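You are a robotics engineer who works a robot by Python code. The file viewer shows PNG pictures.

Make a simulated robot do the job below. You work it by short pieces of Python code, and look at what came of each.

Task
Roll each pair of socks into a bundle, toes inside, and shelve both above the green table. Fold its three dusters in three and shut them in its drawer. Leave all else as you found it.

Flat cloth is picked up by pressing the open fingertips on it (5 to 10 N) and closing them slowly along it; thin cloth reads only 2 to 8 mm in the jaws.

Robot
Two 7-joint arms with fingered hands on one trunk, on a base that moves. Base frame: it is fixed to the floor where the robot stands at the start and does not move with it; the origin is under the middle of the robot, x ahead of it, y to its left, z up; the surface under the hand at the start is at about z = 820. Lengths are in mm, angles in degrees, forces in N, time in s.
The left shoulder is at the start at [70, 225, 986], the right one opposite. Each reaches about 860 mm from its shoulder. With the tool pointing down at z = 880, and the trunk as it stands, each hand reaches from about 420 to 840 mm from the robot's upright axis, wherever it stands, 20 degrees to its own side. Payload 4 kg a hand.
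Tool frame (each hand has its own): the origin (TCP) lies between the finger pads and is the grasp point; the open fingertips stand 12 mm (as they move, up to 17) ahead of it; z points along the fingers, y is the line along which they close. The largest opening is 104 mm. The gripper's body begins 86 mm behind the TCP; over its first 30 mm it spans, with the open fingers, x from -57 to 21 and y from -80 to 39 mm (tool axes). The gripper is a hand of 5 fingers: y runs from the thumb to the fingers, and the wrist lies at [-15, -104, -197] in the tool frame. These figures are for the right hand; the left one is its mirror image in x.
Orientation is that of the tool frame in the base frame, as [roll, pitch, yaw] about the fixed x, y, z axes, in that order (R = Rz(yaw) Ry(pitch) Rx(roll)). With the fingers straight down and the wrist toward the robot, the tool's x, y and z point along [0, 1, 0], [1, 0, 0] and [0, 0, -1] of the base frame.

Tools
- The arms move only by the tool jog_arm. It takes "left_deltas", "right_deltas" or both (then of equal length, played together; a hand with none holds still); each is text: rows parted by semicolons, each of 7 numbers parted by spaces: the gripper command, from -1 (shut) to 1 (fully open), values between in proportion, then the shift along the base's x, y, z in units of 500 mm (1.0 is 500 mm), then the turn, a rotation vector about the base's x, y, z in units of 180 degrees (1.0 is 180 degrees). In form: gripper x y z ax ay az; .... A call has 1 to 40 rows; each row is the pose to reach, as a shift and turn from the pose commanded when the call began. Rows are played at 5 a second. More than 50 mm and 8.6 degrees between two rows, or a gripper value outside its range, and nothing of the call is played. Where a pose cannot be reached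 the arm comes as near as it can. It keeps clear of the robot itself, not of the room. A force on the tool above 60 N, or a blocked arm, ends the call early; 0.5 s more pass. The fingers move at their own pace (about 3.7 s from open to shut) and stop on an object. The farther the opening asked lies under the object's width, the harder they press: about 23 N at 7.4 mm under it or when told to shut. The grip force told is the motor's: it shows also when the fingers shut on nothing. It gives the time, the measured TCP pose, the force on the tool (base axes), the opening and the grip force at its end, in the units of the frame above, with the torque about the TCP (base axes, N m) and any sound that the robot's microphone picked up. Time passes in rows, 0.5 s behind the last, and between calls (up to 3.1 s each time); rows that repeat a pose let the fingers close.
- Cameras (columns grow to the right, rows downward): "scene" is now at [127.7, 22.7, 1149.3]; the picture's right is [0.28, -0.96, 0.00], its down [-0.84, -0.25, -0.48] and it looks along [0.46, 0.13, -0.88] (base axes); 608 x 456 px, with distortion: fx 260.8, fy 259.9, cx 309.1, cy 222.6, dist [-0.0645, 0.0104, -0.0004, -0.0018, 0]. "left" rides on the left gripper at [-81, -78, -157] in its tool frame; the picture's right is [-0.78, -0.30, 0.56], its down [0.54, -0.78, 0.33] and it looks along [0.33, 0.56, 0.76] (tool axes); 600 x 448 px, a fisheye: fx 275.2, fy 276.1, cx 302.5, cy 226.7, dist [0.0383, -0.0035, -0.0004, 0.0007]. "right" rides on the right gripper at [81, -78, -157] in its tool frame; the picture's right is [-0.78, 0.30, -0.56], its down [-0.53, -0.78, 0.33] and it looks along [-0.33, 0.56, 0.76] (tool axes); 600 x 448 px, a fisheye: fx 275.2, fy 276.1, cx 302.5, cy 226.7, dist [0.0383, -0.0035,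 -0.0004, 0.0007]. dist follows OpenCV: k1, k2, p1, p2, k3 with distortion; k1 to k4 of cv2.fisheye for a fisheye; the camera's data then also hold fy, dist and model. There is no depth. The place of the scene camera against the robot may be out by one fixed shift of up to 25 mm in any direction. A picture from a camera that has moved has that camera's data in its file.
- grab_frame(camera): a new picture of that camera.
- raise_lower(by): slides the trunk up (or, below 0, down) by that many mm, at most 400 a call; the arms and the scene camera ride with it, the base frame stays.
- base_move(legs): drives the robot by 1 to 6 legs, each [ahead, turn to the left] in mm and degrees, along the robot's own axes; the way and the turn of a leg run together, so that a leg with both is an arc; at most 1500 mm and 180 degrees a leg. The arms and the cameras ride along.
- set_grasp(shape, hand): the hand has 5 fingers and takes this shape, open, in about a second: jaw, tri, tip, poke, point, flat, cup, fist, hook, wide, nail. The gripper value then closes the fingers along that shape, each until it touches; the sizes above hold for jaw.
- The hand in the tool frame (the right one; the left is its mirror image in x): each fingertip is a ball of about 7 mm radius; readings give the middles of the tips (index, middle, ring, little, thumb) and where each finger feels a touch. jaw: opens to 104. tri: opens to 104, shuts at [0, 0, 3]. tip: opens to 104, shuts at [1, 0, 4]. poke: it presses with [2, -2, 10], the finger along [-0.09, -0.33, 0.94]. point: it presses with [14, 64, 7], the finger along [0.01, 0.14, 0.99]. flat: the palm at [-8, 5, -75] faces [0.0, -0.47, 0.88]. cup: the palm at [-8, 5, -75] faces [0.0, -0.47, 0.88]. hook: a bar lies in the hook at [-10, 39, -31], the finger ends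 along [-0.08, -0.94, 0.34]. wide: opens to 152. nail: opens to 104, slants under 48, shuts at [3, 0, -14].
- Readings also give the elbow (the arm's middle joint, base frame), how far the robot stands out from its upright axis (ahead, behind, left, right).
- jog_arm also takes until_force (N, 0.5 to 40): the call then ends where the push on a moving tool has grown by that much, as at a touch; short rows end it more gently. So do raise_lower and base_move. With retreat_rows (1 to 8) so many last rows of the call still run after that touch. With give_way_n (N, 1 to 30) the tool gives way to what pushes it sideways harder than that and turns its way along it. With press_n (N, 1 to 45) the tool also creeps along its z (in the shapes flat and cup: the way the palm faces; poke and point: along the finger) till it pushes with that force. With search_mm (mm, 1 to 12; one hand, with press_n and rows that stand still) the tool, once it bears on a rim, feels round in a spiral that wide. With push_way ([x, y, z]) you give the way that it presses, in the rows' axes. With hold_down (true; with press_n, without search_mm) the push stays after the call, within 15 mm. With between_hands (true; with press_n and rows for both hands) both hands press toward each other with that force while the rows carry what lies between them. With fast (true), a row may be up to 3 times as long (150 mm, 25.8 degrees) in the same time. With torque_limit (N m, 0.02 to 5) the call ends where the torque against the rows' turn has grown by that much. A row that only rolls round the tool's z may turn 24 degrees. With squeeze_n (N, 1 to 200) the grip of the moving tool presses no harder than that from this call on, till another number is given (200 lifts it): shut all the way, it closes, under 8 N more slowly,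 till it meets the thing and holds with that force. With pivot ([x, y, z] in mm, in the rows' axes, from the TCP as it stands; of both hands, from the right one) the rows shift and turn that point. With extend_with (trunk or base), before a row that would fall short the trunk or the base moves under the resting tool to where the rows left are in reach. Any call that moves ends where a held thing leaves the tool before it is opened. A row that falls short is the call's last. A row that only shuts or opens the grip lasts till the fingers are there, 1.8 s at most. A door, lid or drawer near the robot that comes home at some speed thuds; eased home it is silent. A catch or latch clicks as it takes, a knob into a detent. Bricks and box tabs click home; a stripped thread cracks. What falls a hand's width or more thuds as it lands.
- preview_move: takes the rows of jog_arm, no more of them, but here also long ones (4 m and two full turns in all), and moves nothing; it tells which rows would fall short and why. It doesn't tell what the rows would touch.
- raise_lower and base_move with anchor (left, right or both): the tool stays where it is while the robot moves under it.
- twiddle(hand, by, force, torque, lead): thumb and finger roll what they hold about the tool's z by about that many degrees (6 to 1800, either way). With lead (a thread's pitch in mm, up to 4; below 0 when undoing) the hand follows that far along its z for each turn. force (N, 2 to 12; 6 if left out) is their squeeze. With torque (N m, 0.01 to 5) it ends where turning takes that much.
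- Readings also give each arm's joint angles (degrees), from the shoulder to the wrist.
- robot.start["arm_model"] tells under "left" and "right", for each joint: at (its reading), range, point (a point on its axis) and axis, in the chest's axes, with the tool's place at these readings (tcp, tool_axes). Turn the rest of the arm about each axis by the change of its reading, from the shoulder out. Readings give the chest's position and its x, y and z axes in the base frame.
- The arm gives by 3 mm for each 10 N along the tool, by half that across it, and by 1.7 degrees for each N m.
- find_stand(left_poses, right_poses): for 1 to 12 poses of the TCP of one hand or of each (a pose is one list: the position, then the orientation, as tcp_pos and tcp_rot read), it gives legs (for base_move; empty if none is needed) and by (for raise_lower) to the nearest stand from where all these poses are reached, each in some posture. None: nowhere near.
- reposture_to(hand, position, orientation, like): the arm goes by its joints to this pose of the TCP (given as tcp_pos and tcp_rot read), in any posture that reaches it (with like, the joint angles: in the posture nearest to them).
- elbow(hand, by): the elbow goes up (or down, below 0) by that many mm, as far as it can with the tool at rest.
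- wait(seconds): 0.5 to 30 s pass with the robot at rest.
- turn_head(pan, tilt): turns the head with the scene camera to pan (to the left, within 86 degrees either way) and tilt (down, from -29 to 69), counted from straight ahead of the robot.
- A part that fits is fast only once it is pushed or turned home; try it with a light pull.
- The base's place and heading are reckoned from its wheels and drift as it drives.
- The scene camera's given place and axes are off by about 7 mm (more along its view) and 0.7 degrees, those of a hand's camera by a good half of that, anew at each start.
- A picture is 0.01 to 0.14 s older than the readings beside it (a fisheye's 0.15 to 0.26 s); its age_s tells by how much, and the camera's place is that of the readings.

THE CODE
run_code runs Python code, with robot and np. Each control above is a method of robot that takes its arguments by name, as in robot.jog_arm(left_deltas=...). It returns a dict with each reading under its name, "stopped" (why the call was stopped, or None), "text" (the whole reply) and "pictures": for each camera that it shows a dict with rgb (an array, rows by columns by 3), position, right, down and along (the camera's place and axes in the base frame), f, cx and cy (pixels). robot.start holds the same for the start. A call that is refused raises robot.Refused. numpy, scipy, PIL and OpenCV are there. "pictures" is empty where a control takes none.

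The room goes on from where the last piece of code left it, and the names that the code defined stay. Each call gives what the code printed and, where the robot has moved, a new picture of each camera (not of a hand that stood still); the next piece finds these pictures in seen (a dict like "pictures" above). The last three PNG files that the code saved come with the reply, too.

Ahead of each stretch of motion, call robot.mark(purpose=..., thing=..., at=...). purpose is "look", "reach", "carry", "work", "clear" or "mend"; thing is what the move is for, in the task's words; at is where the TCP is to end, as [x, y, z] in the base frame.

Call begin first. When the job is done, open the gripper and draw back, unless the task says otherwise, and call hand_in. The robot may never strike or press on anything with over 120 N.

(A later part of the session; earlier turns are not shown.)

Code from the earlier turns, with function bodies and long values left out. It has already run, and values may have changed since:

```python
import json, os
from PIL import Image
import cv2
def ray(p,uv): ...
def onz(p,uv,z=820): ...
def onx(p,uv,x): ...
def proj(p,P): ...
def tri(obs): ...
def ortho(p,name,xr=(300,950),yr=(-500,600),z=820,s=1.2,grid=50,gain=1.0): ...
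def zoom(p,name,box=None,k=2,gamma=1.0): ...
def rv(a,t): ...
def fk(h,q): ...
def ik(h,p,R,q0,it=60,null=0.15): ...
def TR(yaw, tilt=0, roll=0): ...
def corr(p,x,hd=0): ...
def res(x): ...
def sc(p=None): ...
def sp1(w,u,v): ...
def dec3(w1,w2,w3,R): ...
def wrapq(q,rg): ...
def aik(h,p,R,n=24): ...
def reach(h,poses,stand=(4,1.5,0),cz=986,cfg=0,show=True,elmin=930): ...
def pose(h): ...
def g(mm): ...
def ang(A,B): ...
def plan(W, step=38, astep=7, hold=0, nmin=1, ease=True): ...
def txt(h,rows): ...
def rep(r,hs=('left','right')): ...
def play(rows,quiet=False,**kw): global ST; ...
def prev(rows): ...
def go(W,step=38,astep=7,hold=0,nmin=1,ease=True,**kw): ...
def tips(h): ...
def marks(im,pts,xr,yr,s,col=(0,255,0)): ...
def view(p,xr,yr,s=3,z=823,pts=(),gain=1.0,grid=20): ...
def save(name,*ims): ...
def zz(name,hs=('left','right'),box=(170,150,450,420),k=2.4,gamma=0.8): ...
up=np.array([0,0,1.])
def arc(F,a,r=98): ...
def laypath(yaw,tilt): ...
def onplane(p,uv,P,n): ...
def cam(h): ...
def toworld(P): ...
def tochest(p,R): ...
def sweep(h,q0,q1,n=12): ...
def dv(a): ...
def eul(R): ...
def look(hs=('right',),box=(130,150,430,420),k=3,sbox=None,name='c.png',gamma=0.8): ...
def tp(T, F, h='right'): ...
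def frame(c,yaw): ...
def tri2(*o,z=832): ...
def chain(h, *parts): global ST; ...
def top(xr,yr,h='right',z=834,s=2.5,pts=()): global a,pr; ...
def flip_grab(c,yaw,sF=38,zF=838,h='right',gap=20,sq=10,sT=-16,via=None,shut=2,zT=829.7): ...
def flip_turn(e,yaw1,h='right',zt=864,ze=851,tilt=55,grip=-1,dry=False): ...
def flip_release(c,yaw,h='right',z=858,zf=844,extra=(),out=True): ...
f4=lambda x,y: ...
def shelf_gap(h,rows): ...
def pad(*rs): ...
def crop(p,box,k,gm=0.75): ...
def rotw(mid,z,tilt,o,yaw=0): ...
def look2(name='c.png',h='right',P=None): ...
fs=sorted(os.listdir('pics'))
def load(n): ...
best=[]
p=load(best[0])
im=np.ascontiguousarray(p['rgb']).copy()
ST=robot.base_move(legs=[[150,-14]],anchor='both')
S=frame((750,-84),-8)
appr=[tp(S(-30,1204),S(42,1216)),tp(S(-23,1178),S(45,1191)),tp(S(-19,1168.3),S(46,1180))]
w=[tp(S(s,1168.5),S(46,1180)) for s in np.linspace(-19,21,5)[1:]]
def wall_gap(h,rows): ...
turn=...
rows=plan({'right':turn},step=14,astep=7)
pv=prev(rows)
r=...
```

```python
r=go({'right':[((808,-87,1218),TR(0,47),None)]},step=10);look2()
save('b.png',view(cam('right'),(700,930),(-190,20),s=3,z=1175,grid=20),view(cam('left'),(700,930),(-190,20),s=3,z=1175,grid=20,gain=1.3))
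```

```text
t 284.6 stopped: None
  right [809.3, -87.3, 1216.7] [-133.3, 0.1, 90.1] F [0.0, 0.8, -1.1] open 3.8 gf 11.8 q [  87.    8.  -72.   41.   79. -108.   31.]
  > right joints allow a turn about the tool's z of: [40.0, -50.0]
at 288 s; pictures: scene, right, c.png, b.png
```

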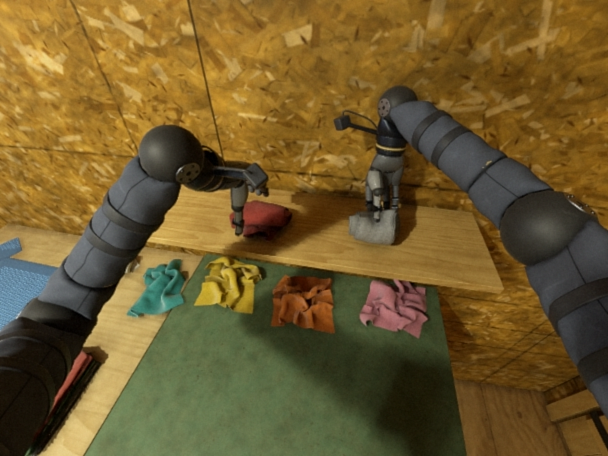

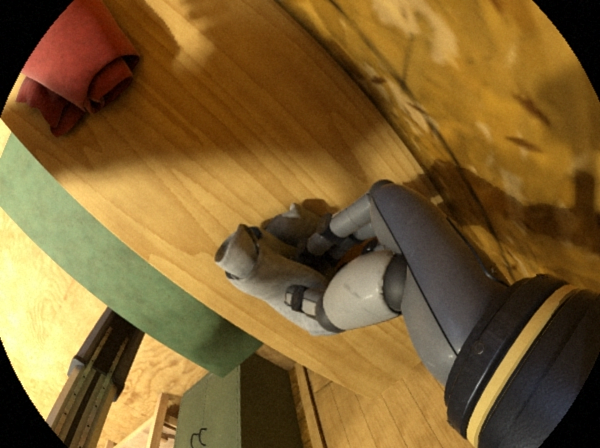

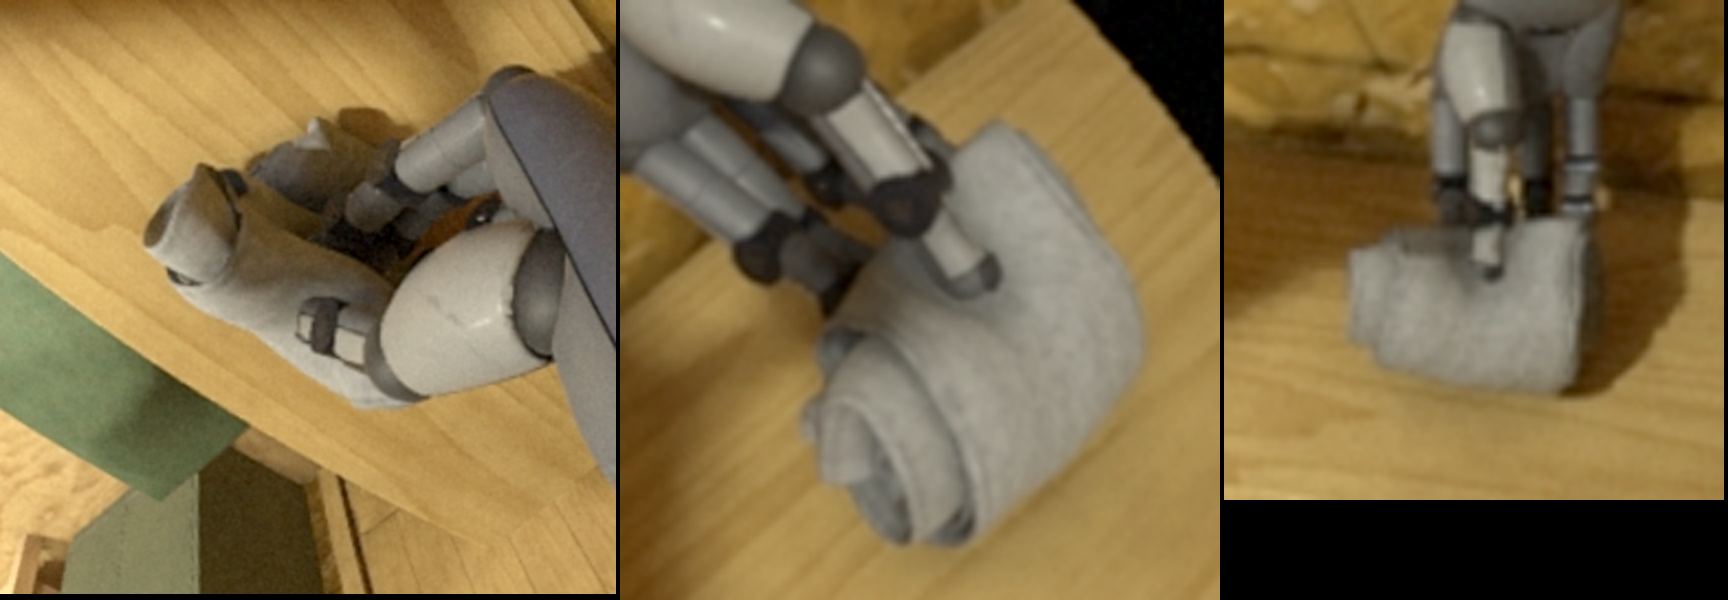

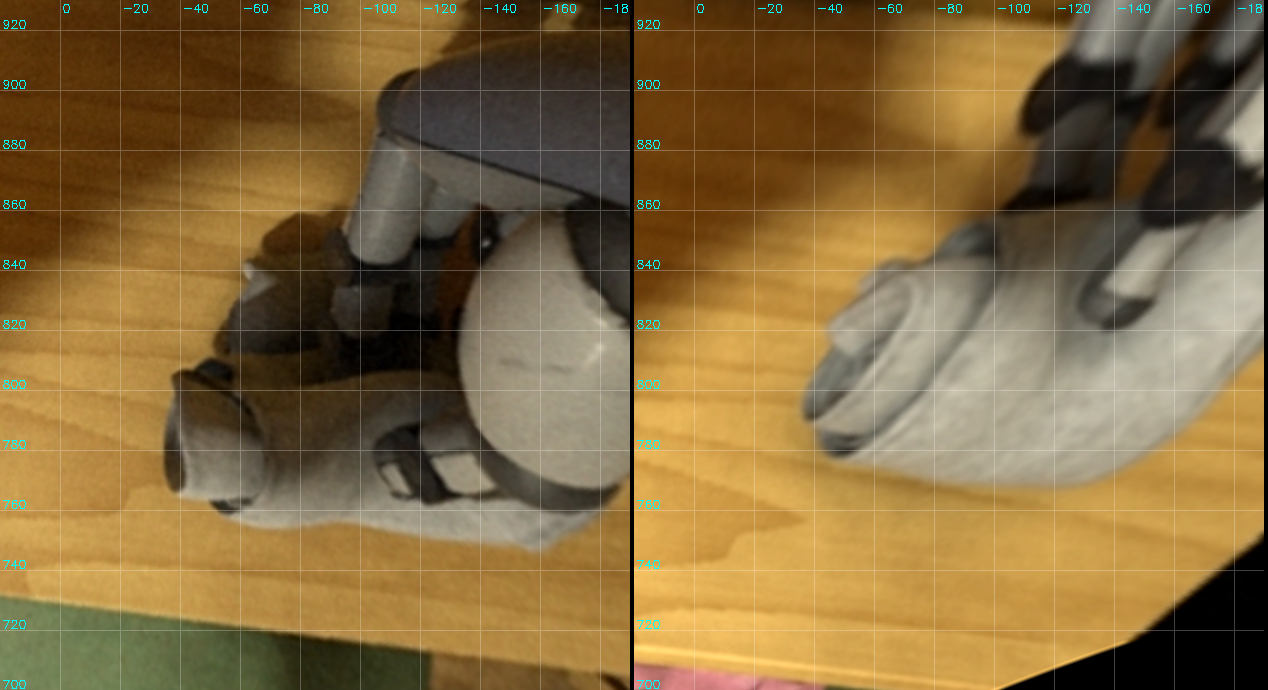

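```python
rows=plan({'right':[((826,-87,1211),TR(0,41),None),((840,-87,1196),TR(0,35),None)]},step=8);pv=prev(rows);print(wall_gap('right',rows['right']))
if 'every row' in pv['text'] and wall_gap('right',rows['right'])>8:
    r=play(rows);print(tips('right')[[0,1,4]]);look2()
    save('b.png',view(cam('right'),(700,930),(-190,20),s=3,z=1175,grid=20),view(cam('left'),(700,930),(-190,20),s=3,z=1175,grid=20,gain=1.3))
```

```text
7 rows: every row is in reach
right fingertips at the last pose, as now bent (base frame): [[844.0, -81.0, 1187.0], [846.0, -97.0, 1188.0], [842.0, -115.0, 1193.0], [851.0, -130.0, 1202.0], [827.0, -87.0, 1201.0]]
7
at 292 s; pictures: scene
```

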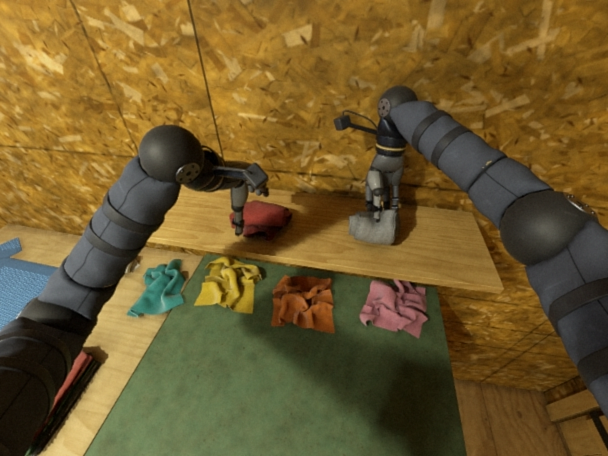

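```python
rows=plan({'right':[((824,-87,1211),TR(0,37),None),((838,-87,1195),TR(0,28),None)]},step=8);print(wall_gap('right',rows['right']))
if wall_gap('right',rows['right'])>12:
    r=play(rows);print(tips('right')[[0,1,4]]);look2()
    save('b.png',view(cam('right'),(700,930),(-190,20),s=3,z=1175,grid=20),view(cam('left'),(700,930),(-190,20),s=3,z=1175,grid=20,gain=1.3))
```

```text
17
t 297.5 stopped: None
  right [837.0, -86.8, 1195.7] [-151.7, -0.4, 90.0] F [-1.9, -0.3, 3.6] open 3.4 gf 11.8 q [ 84.  16. -73.  61.  72. -93.  40.]
  > right joints allow a turn about the tool's z of: [60.0, -70.0]
[[ 843.9  -80.9 1186.8]
 [ 845.   -97.7 1186.7]
 [ 825.5  -87.2 1198.5]]
at 298 s; pictures: scene, right, c.png, b.png
```

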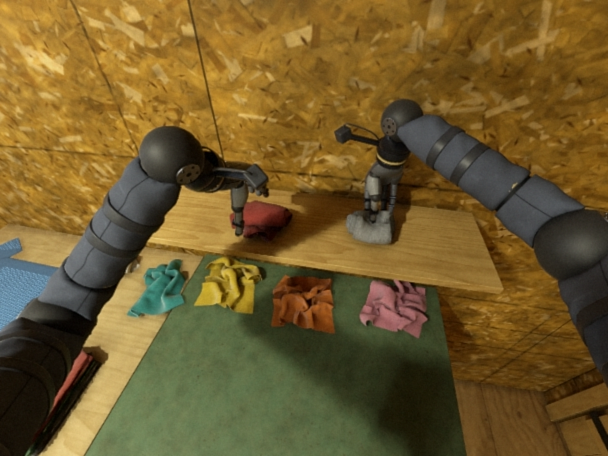

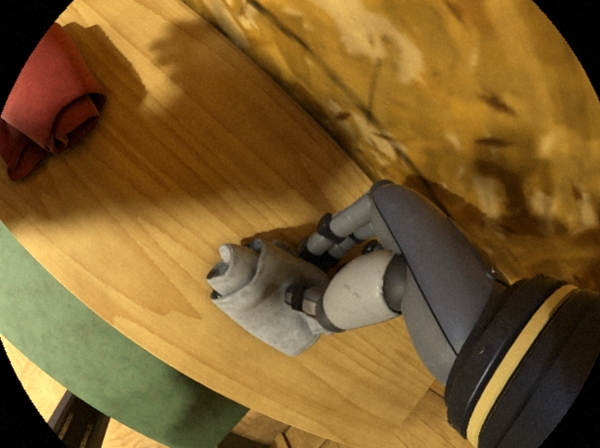

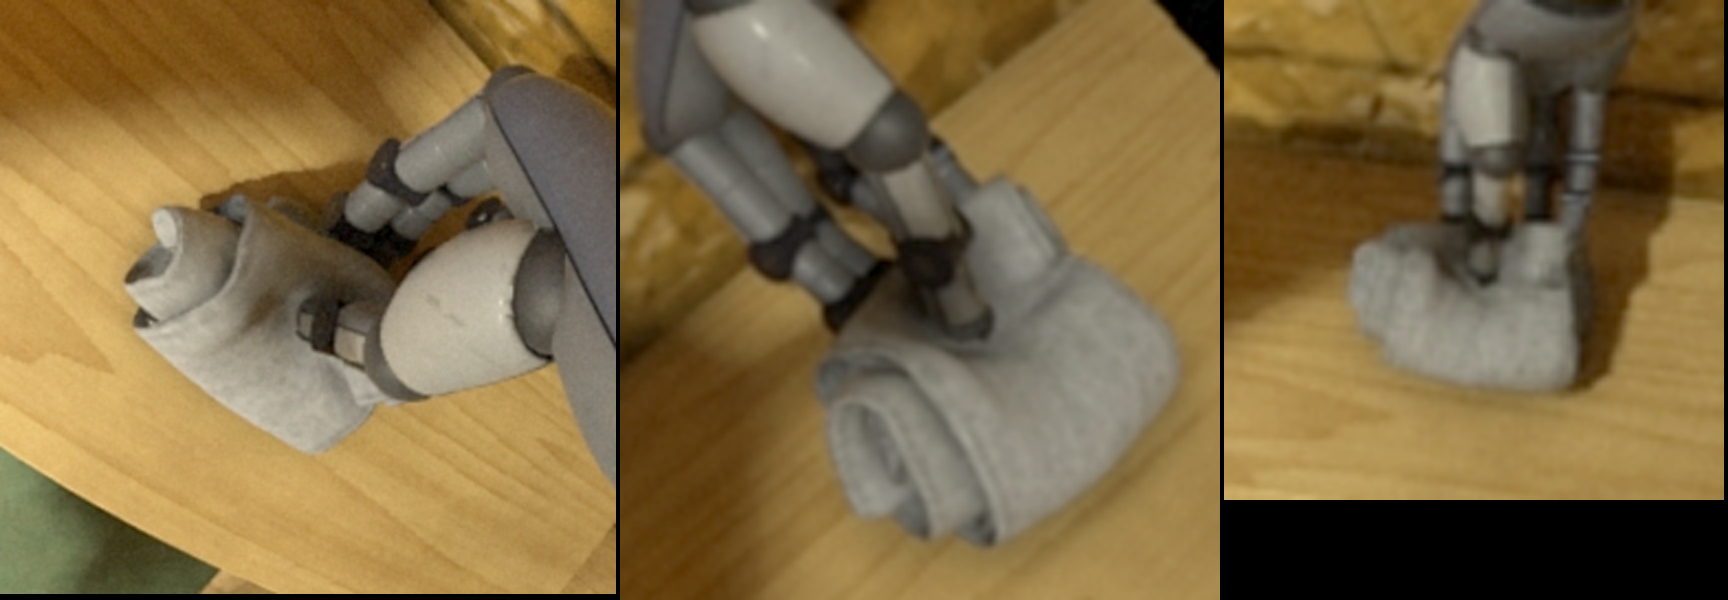

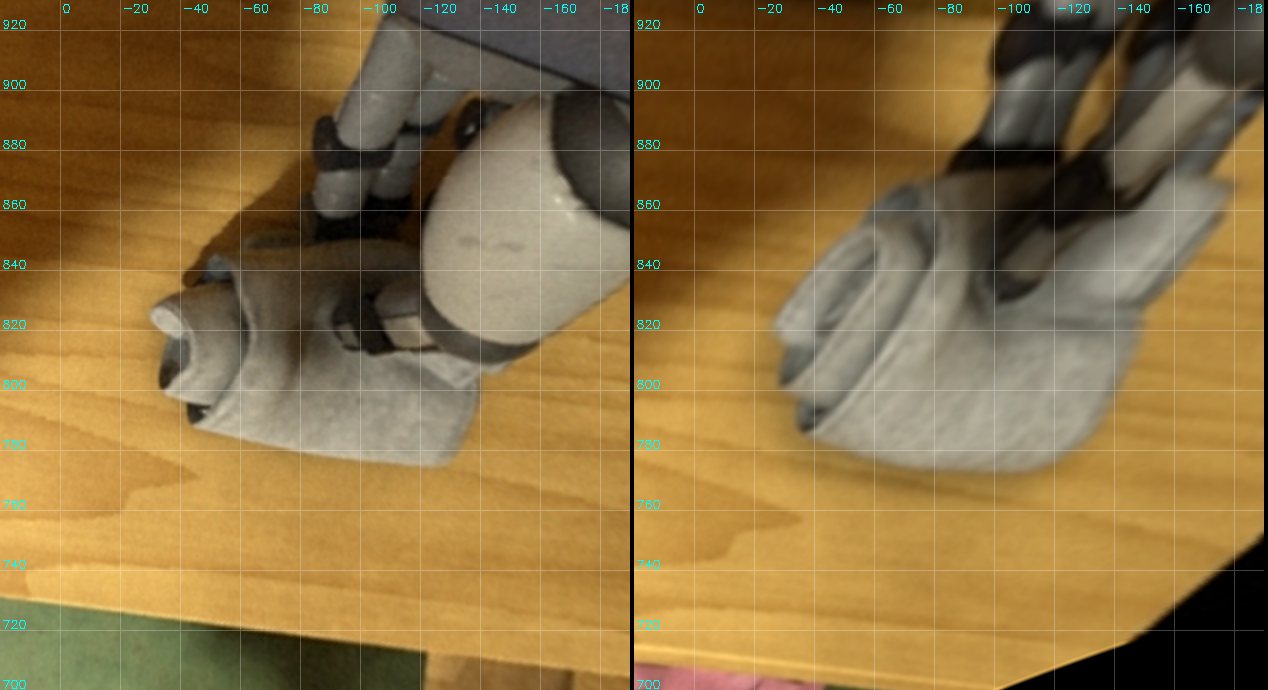

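```python
S=frame((826,-87),0)
w=[tp(S(3,1199),S(29,1188)),tp(S(6,1197),S(43,1190)),tp(S(8,1195),S(56,1194))]
rows=chain('right',(w,dict(step=4,astep=5,ease=False)),([tp(S(2,1222),S(56,1225)),tp(S(-50,1250),S(4,1254))],dict(step=18)))
print(wall_gap('right',rows))
robot.mark(purpose='clear',thing='the grey sock bundle',at=list(rows[-1][0]))
r=play({'right':rows});look2(P=np.array([820,-85,1180]))
save('b.png',view(cam('right'),(700,930),(-190,20),s=3,z=1175,grid=20),view(cam('left'),(700,930),(-190,20),s=3,z=1175,grid=20,gain=1.3))
```

```text
18
t 300.7 stopped: None
  right [803.8, -87.4, 1254.3] [175.6, -0.2, 89.9] F [2.5, 0.9, -1.2] open 38.8 gf 0.1 q [ 84.  33. -74. 105.  50. -87.  65.]
  > right joints allow a turn about the tool's z of: [140.0, -160.0]
at 301 s; pictures: scene, right, c.png, b.png
```

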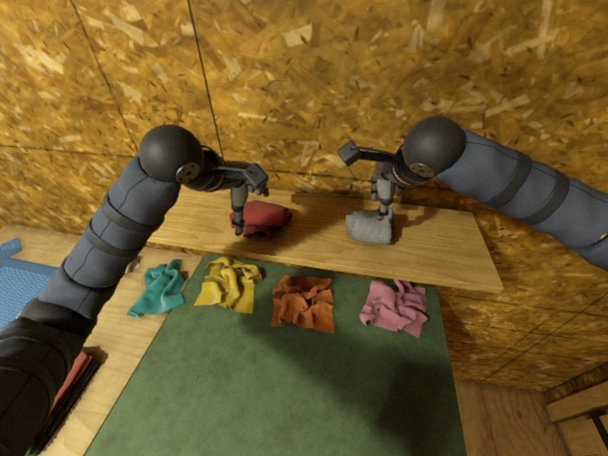

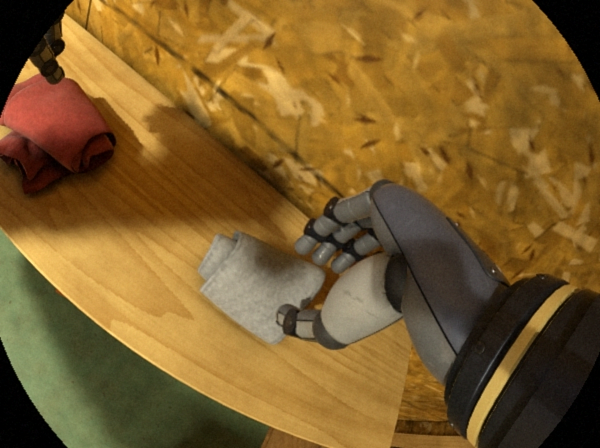

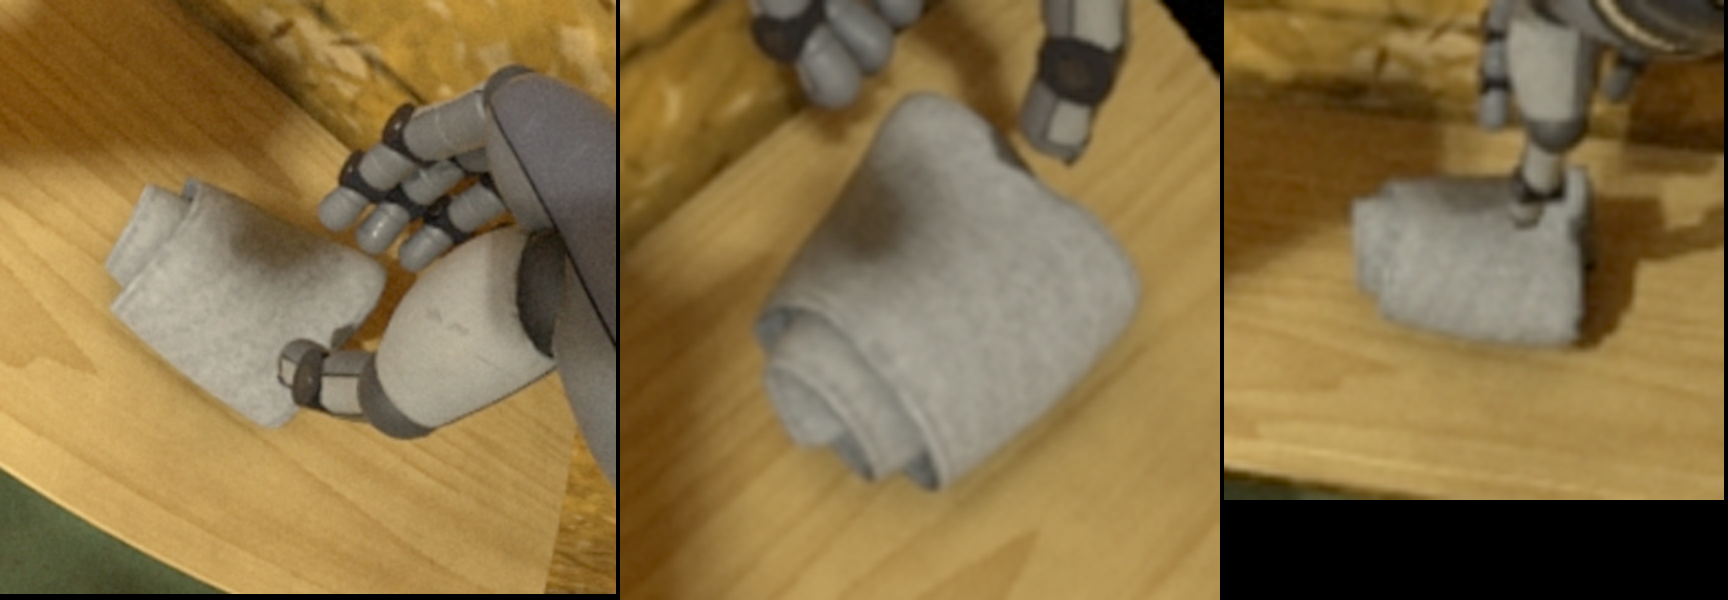

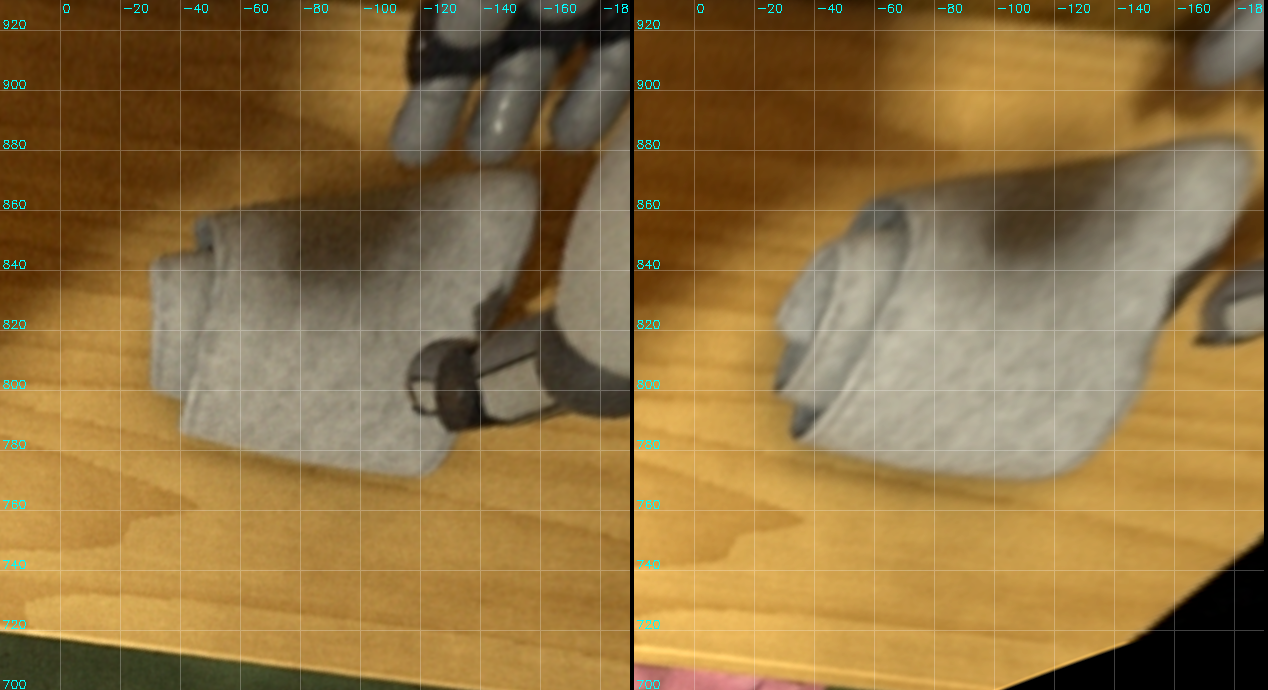

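```python
S=frame((882,166),-10)
robot.mark(purpose='mend',thing='the red sock bundle',at=[798,172,1193])
appr=[tp(S(-58,1236),S(26,1230)),tp(S(-47,1196),S(23,1184)),tp(S(-46,1180),S(19,1168))]
w=[tp(S(-46,1180),S(s,1168.2)) for s in np.linspace(19,-21,5)[1:]];w[-1]=(w[-1][0],w[-1][1],-1)
rows=chain('left',(appr,dict(step=13)),(w,dict(step=2.7,ease=False,hold=1)));pv=prev({'left':rows});print(wall_gap('left',rows))
if 'every row' in pv['text'] and wall_gap('left',rows)>22:
    r=play({'left':rows},squeeze_n=12);look2(name='b.png',h='left')
    if not r['stopped']:
        p=pose('left')[0]
        r=go({'left':[(p+[0,0,18],TR(-9,5),-1),(p+[-3,0,32],TR(-8,-20),None),(p+[-8,0,37],TR(-7,-40),None)]},step=14)
        look2(h='left');print(tips('left')[[0,1,4]])
        save('a.png',view(cam('left'),(700,930),(60,270),s=3,z=1170,grid=20,gain=1.3),view(cam('right'),(700,930),(60,270),s=3,z=1170,grid=20))
```

```text
23 rows: every row is in reach
left fingertips at the last pose, as now bent (base frame): [[896.0, 157.0, 1150.0], [899.0, 174.0, 1150.0], [903.0, 189.0, 1153.0], [913.0, 204.0, 1171.0], [799.0, 180.0, 1199.0]]
41
t 306.1 stopped: None
  left [851.0, 170.6, 1181.0] [-155.0, 0.3, 79.8] F [1.2, 1.0, 6.6] open 21.3 gf 11.7 q [  67.   17.  -39.   67.   44. -104.   19.]
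  > left joints allow a turn about the tool's z of: [60.0, -90.0]
t 311.0 stopped: None
  left [842.0, 172.0, 1214.5] [140.3, 0.2, 83.2] F [1.4, 1.0, -3.6] open 16.7 gf 12.1 q [ 31.  34. -34. 118.  -0. -60.  46.]
  > left joints allow a turn about the tool's z of: [270.0, -100.0]
[[ 854.8  165.6 1221.2]
 [ 857.   181.6 1221.3]
 [ 834.1  172.1 1207.2]]
at 315 s; pictures: scene, left, b.png, c.png, a.png
```

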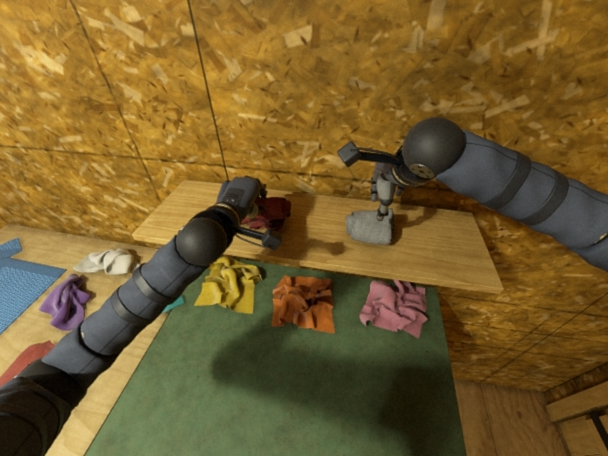

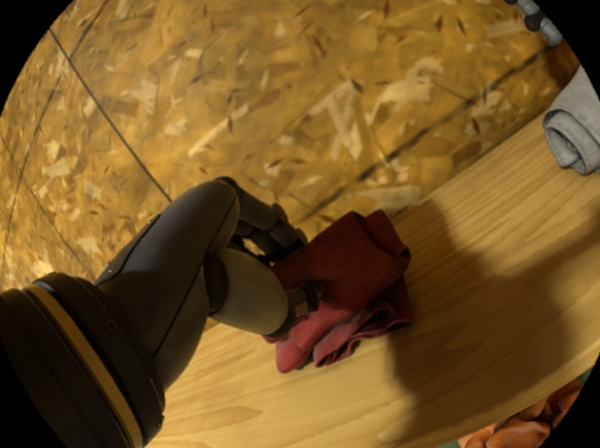

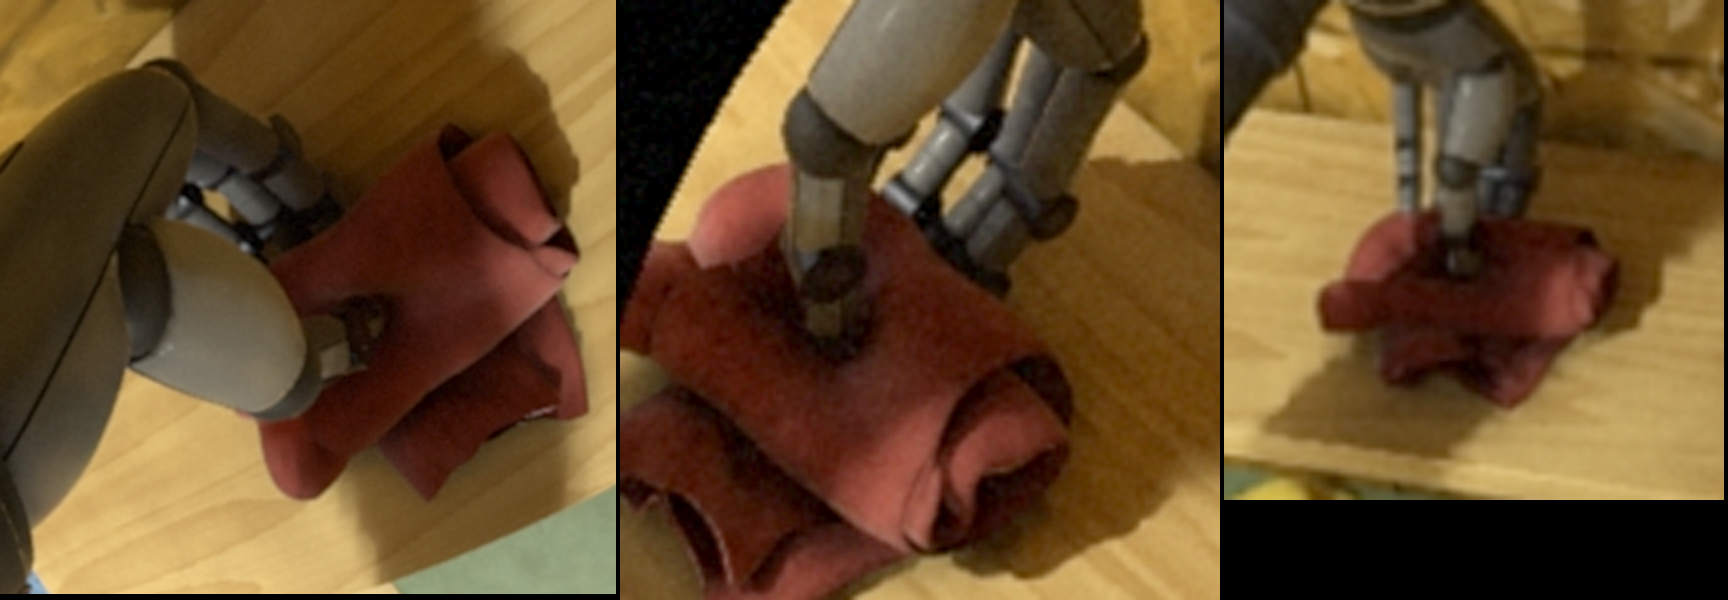

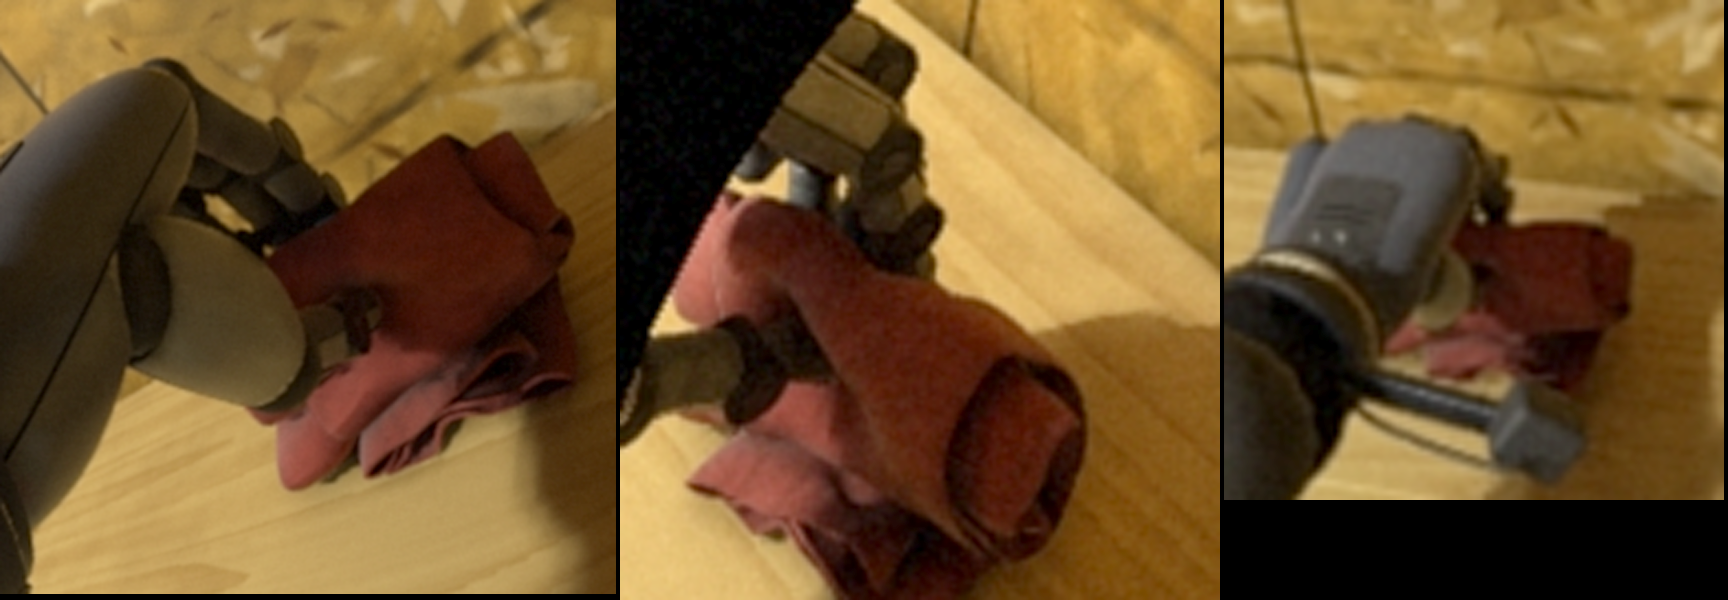

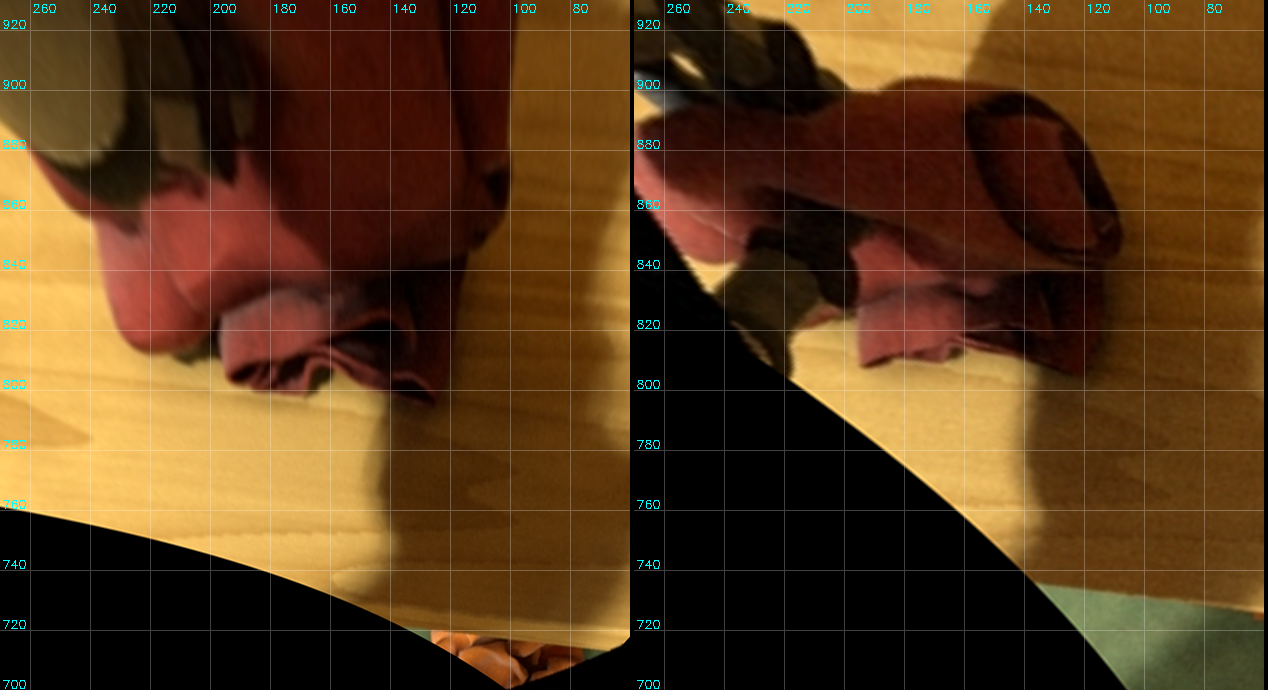

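```python
rows=plan({'left':[((836,172,1224),TR(-7,-54),None),((812,174,1215),TR(-7,-57),None),((792,176,1197),TR(-7,-54),None)]},step=9);pv=prev(rows)
if 'every row' in pv['text']:
    r=play(rows);look2(h='left');print(tips('left')[[0,1,4]])
    save('a.png',view(cam('right'),(700,930),(60,270),s=3,z=1170,grid=20))
```

```text
10 rows: every row is in reach
left fingertips at the last pose, as now bent (base frame): [[803.0, 169.0, 1207.0], [804.0, 185.0, 1207.0], [802.0, 201.0, 1205.0], [794.0, 217.0, 1214.0], [787.0, 175.0, 1188.0]]
t 321.1 stopped: None
  left [792.0, 175.0, 1197.1] [125.8, -0.1, 83.1] F [-0.1, 0.8, 0.1] open 16.3 gf 11.8 q [ 10.  33. -28. 125. -28. -44.  56.]
  > left joints allow a turn about the tool's z of: [100.0, -60.0]
[[ 802.7  168.8 1206.9]
 [ 804.9  184.8 1207.2]
 [ 786.2  174.9 1188.1]]
at 324 s; pictures: scene, left, c.png, a.png
```

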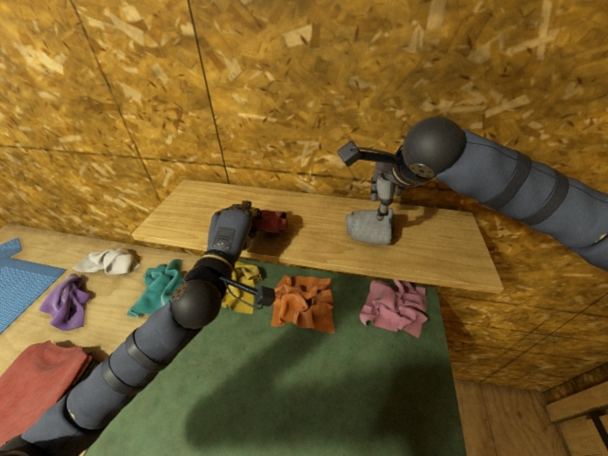

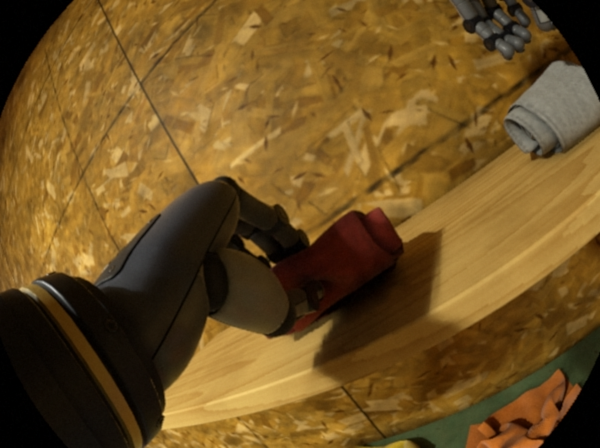

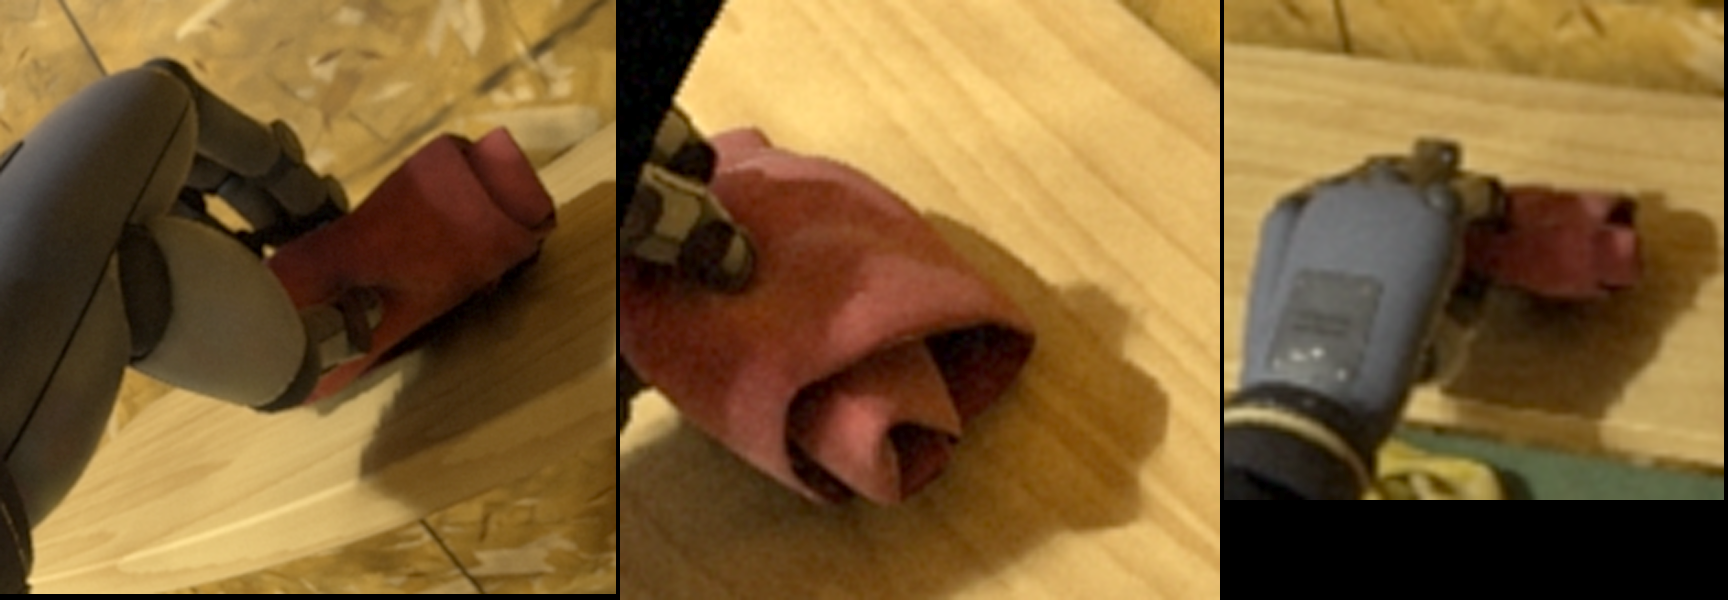

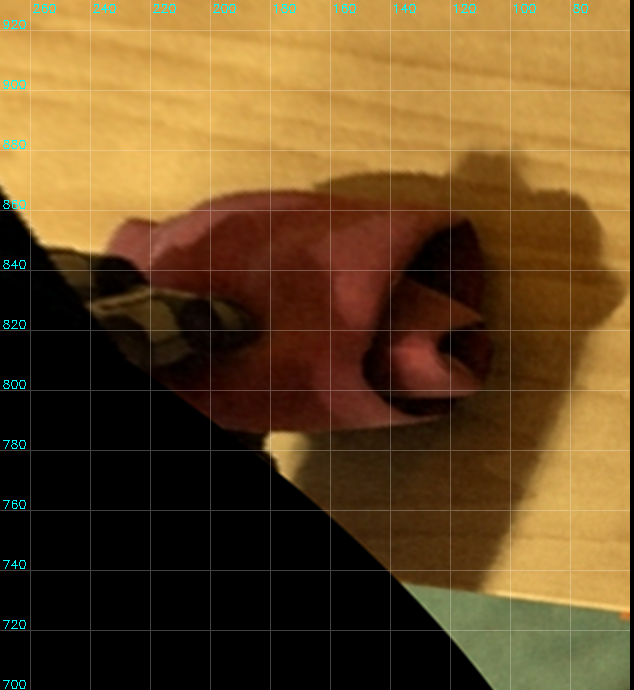

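```python
S=frame((802,174),-7)
w=[tp(S(-19,1182),S(-1,1202)),tp(S(-34,1183),S(-3,1198)),tp(S(-49,1187),S(-4,1195))]
rows=chain('left',(w,dict(step=4,astep=6,ease=False)),([tp(S(-56,1216),S(-2,1222)),tp(S(-70,1244),S(-16,1248))],dict(step=18)))
pv=prev({'left':rows})
robot.mark(purpose='clear',thing='the red sock bundle',at=list(rows[-1][0]))
r=play({'left':rows});look2(h='left',P=np.array([810,170,1180]))
save('a.png',view(cam('left'),(700,930),(60,270),s=3,z=1178,grid=20,gain=1.3),view(cam('right'),(700,930),(60,270),s=3,z=1178,grid=20))
```

```text
13 rows: every row is in reach
left fingertips at the last pose, as now bent (base frame): [[772.0, 172.0, 1246.0], [774.0, 189.0, 1246.0], [772.0, 205.0, 1249.0], [774.0, 220.0, 1262.0], [749.0, 180.0, 1248.0]]
t 331.4 stopped: None
  left [759.0, 179.4, 1249.5] [175.8, 0.0, 83.1] F [0.2, 0.3, -1.0] open 40.3 gf 0.1 q [  51.   32.  -30.  119.   37. -106.   38.]
  > left joints allow a turn about the tool's z of: [210.0, -120.0]
at 331 s; pictures: scene, left, c.png, a.png
```

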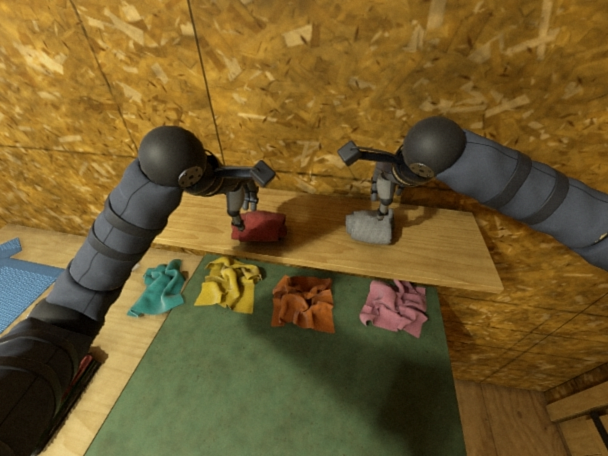

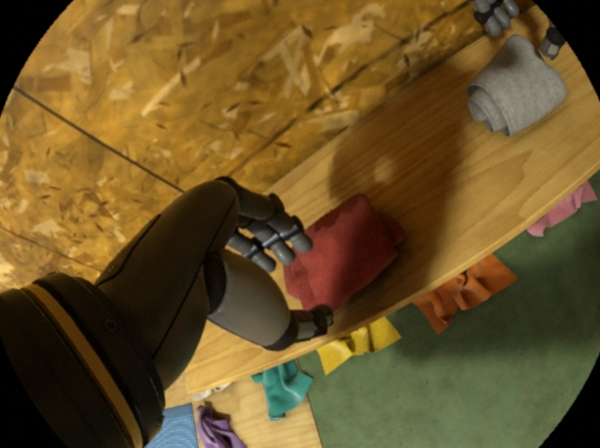

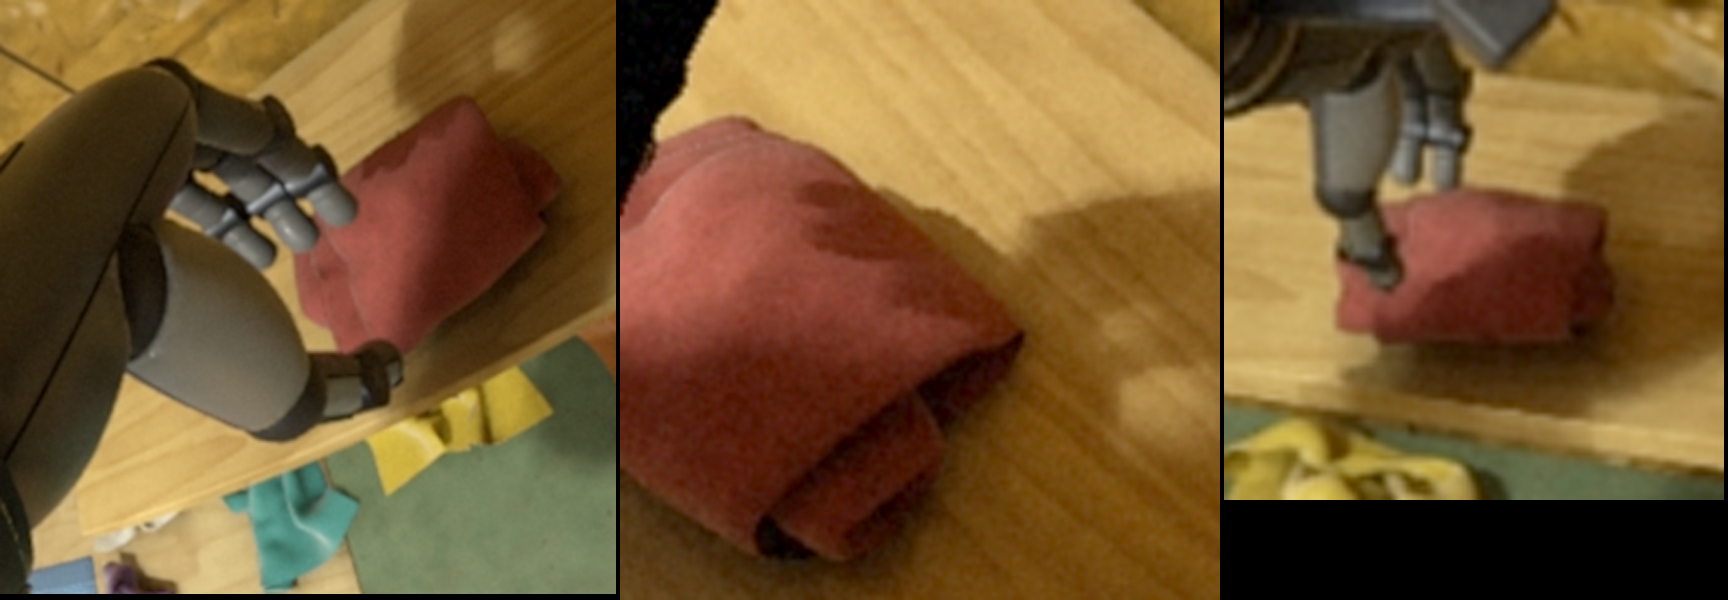

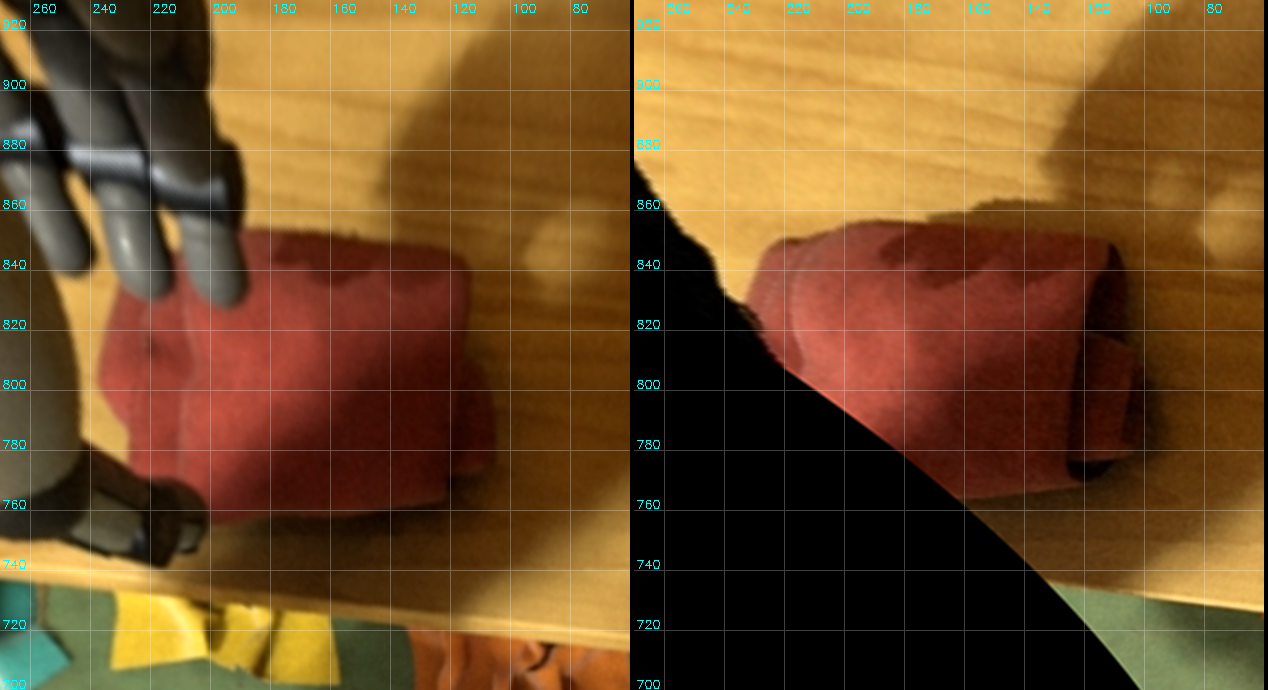

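```python
robot.mark(purpose='reach',thing='the orange duster',at=[610,-95,1062])
ST=robot.base_move(legs=[[-195,-3]]);rep(ST);print(ST['robot x, y, heading'])
shelfpics=(sc(),cam('left'),cam('right'))
print(shelf_gap('right',[(pose('right')[0]-up*dz,pose('right')[1],0) for dz in range(0,200,20)]),shelf_gap('left',[(pose('left')[0]-up*dz,pose('left')[1],0) for dz in range(0,200,20)]))
ST=robot.raise_lower(by=-192);rep(ST);print(ST['chest position'])
a=sc();pl=cam('left');pr=cam('right')
save('a.png',view(pl,(680,1020),(-80,520),s=2.2,z=821,grid=50,gain=1.2))
save('b.png',view(pr,(680,1020),(-400,220),s=2.2,z=821,grid=50,gain=1.2))
save('c.png',view(a,(230,1000),(-400,560),s=1.3,z=821,grid=50))
```

```text
t 333.5 stopped: None
  left [561.1, 162.4, 1250.6] [175.6, 0.0, 80.0] F [-0.2, -0.9, -1.1] open 40.3 gf 0.0 q [  51.   32.  -30.  119.   37. -106.   38.]
  right [591.0, -106.7, 1255.6] [175.6, -0.2, 86.8] F [1.3, 0.0, -0.2] open 38.8 gf 0.0 q [ 84.  33. -74. 105.  50. -87.  65.]
[12.7, 31.0, -4.8]
78 140
t 336.4 stopped: None
  left [563.0, 162.3, 1057.9] [175.7, 0.0, 80.0] F [0.5, 1.0, -2.3] open 40.3 gf 0.0 q [  51.   31.  -30.  119.   36. -106.   38.]
  right [593.5, -106.5, 1063.1] [175.6, -0.2, 86.8] F [-0.4, -0.9, -0.7] open 38.8 gf 0.0 q [ 84.  33. -74. 105.  50. -87.  65.]
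[9.7, 35.1, 1200.7]
at 336 s; pictures: scene, right, left, a.png, b.png, c.png
```

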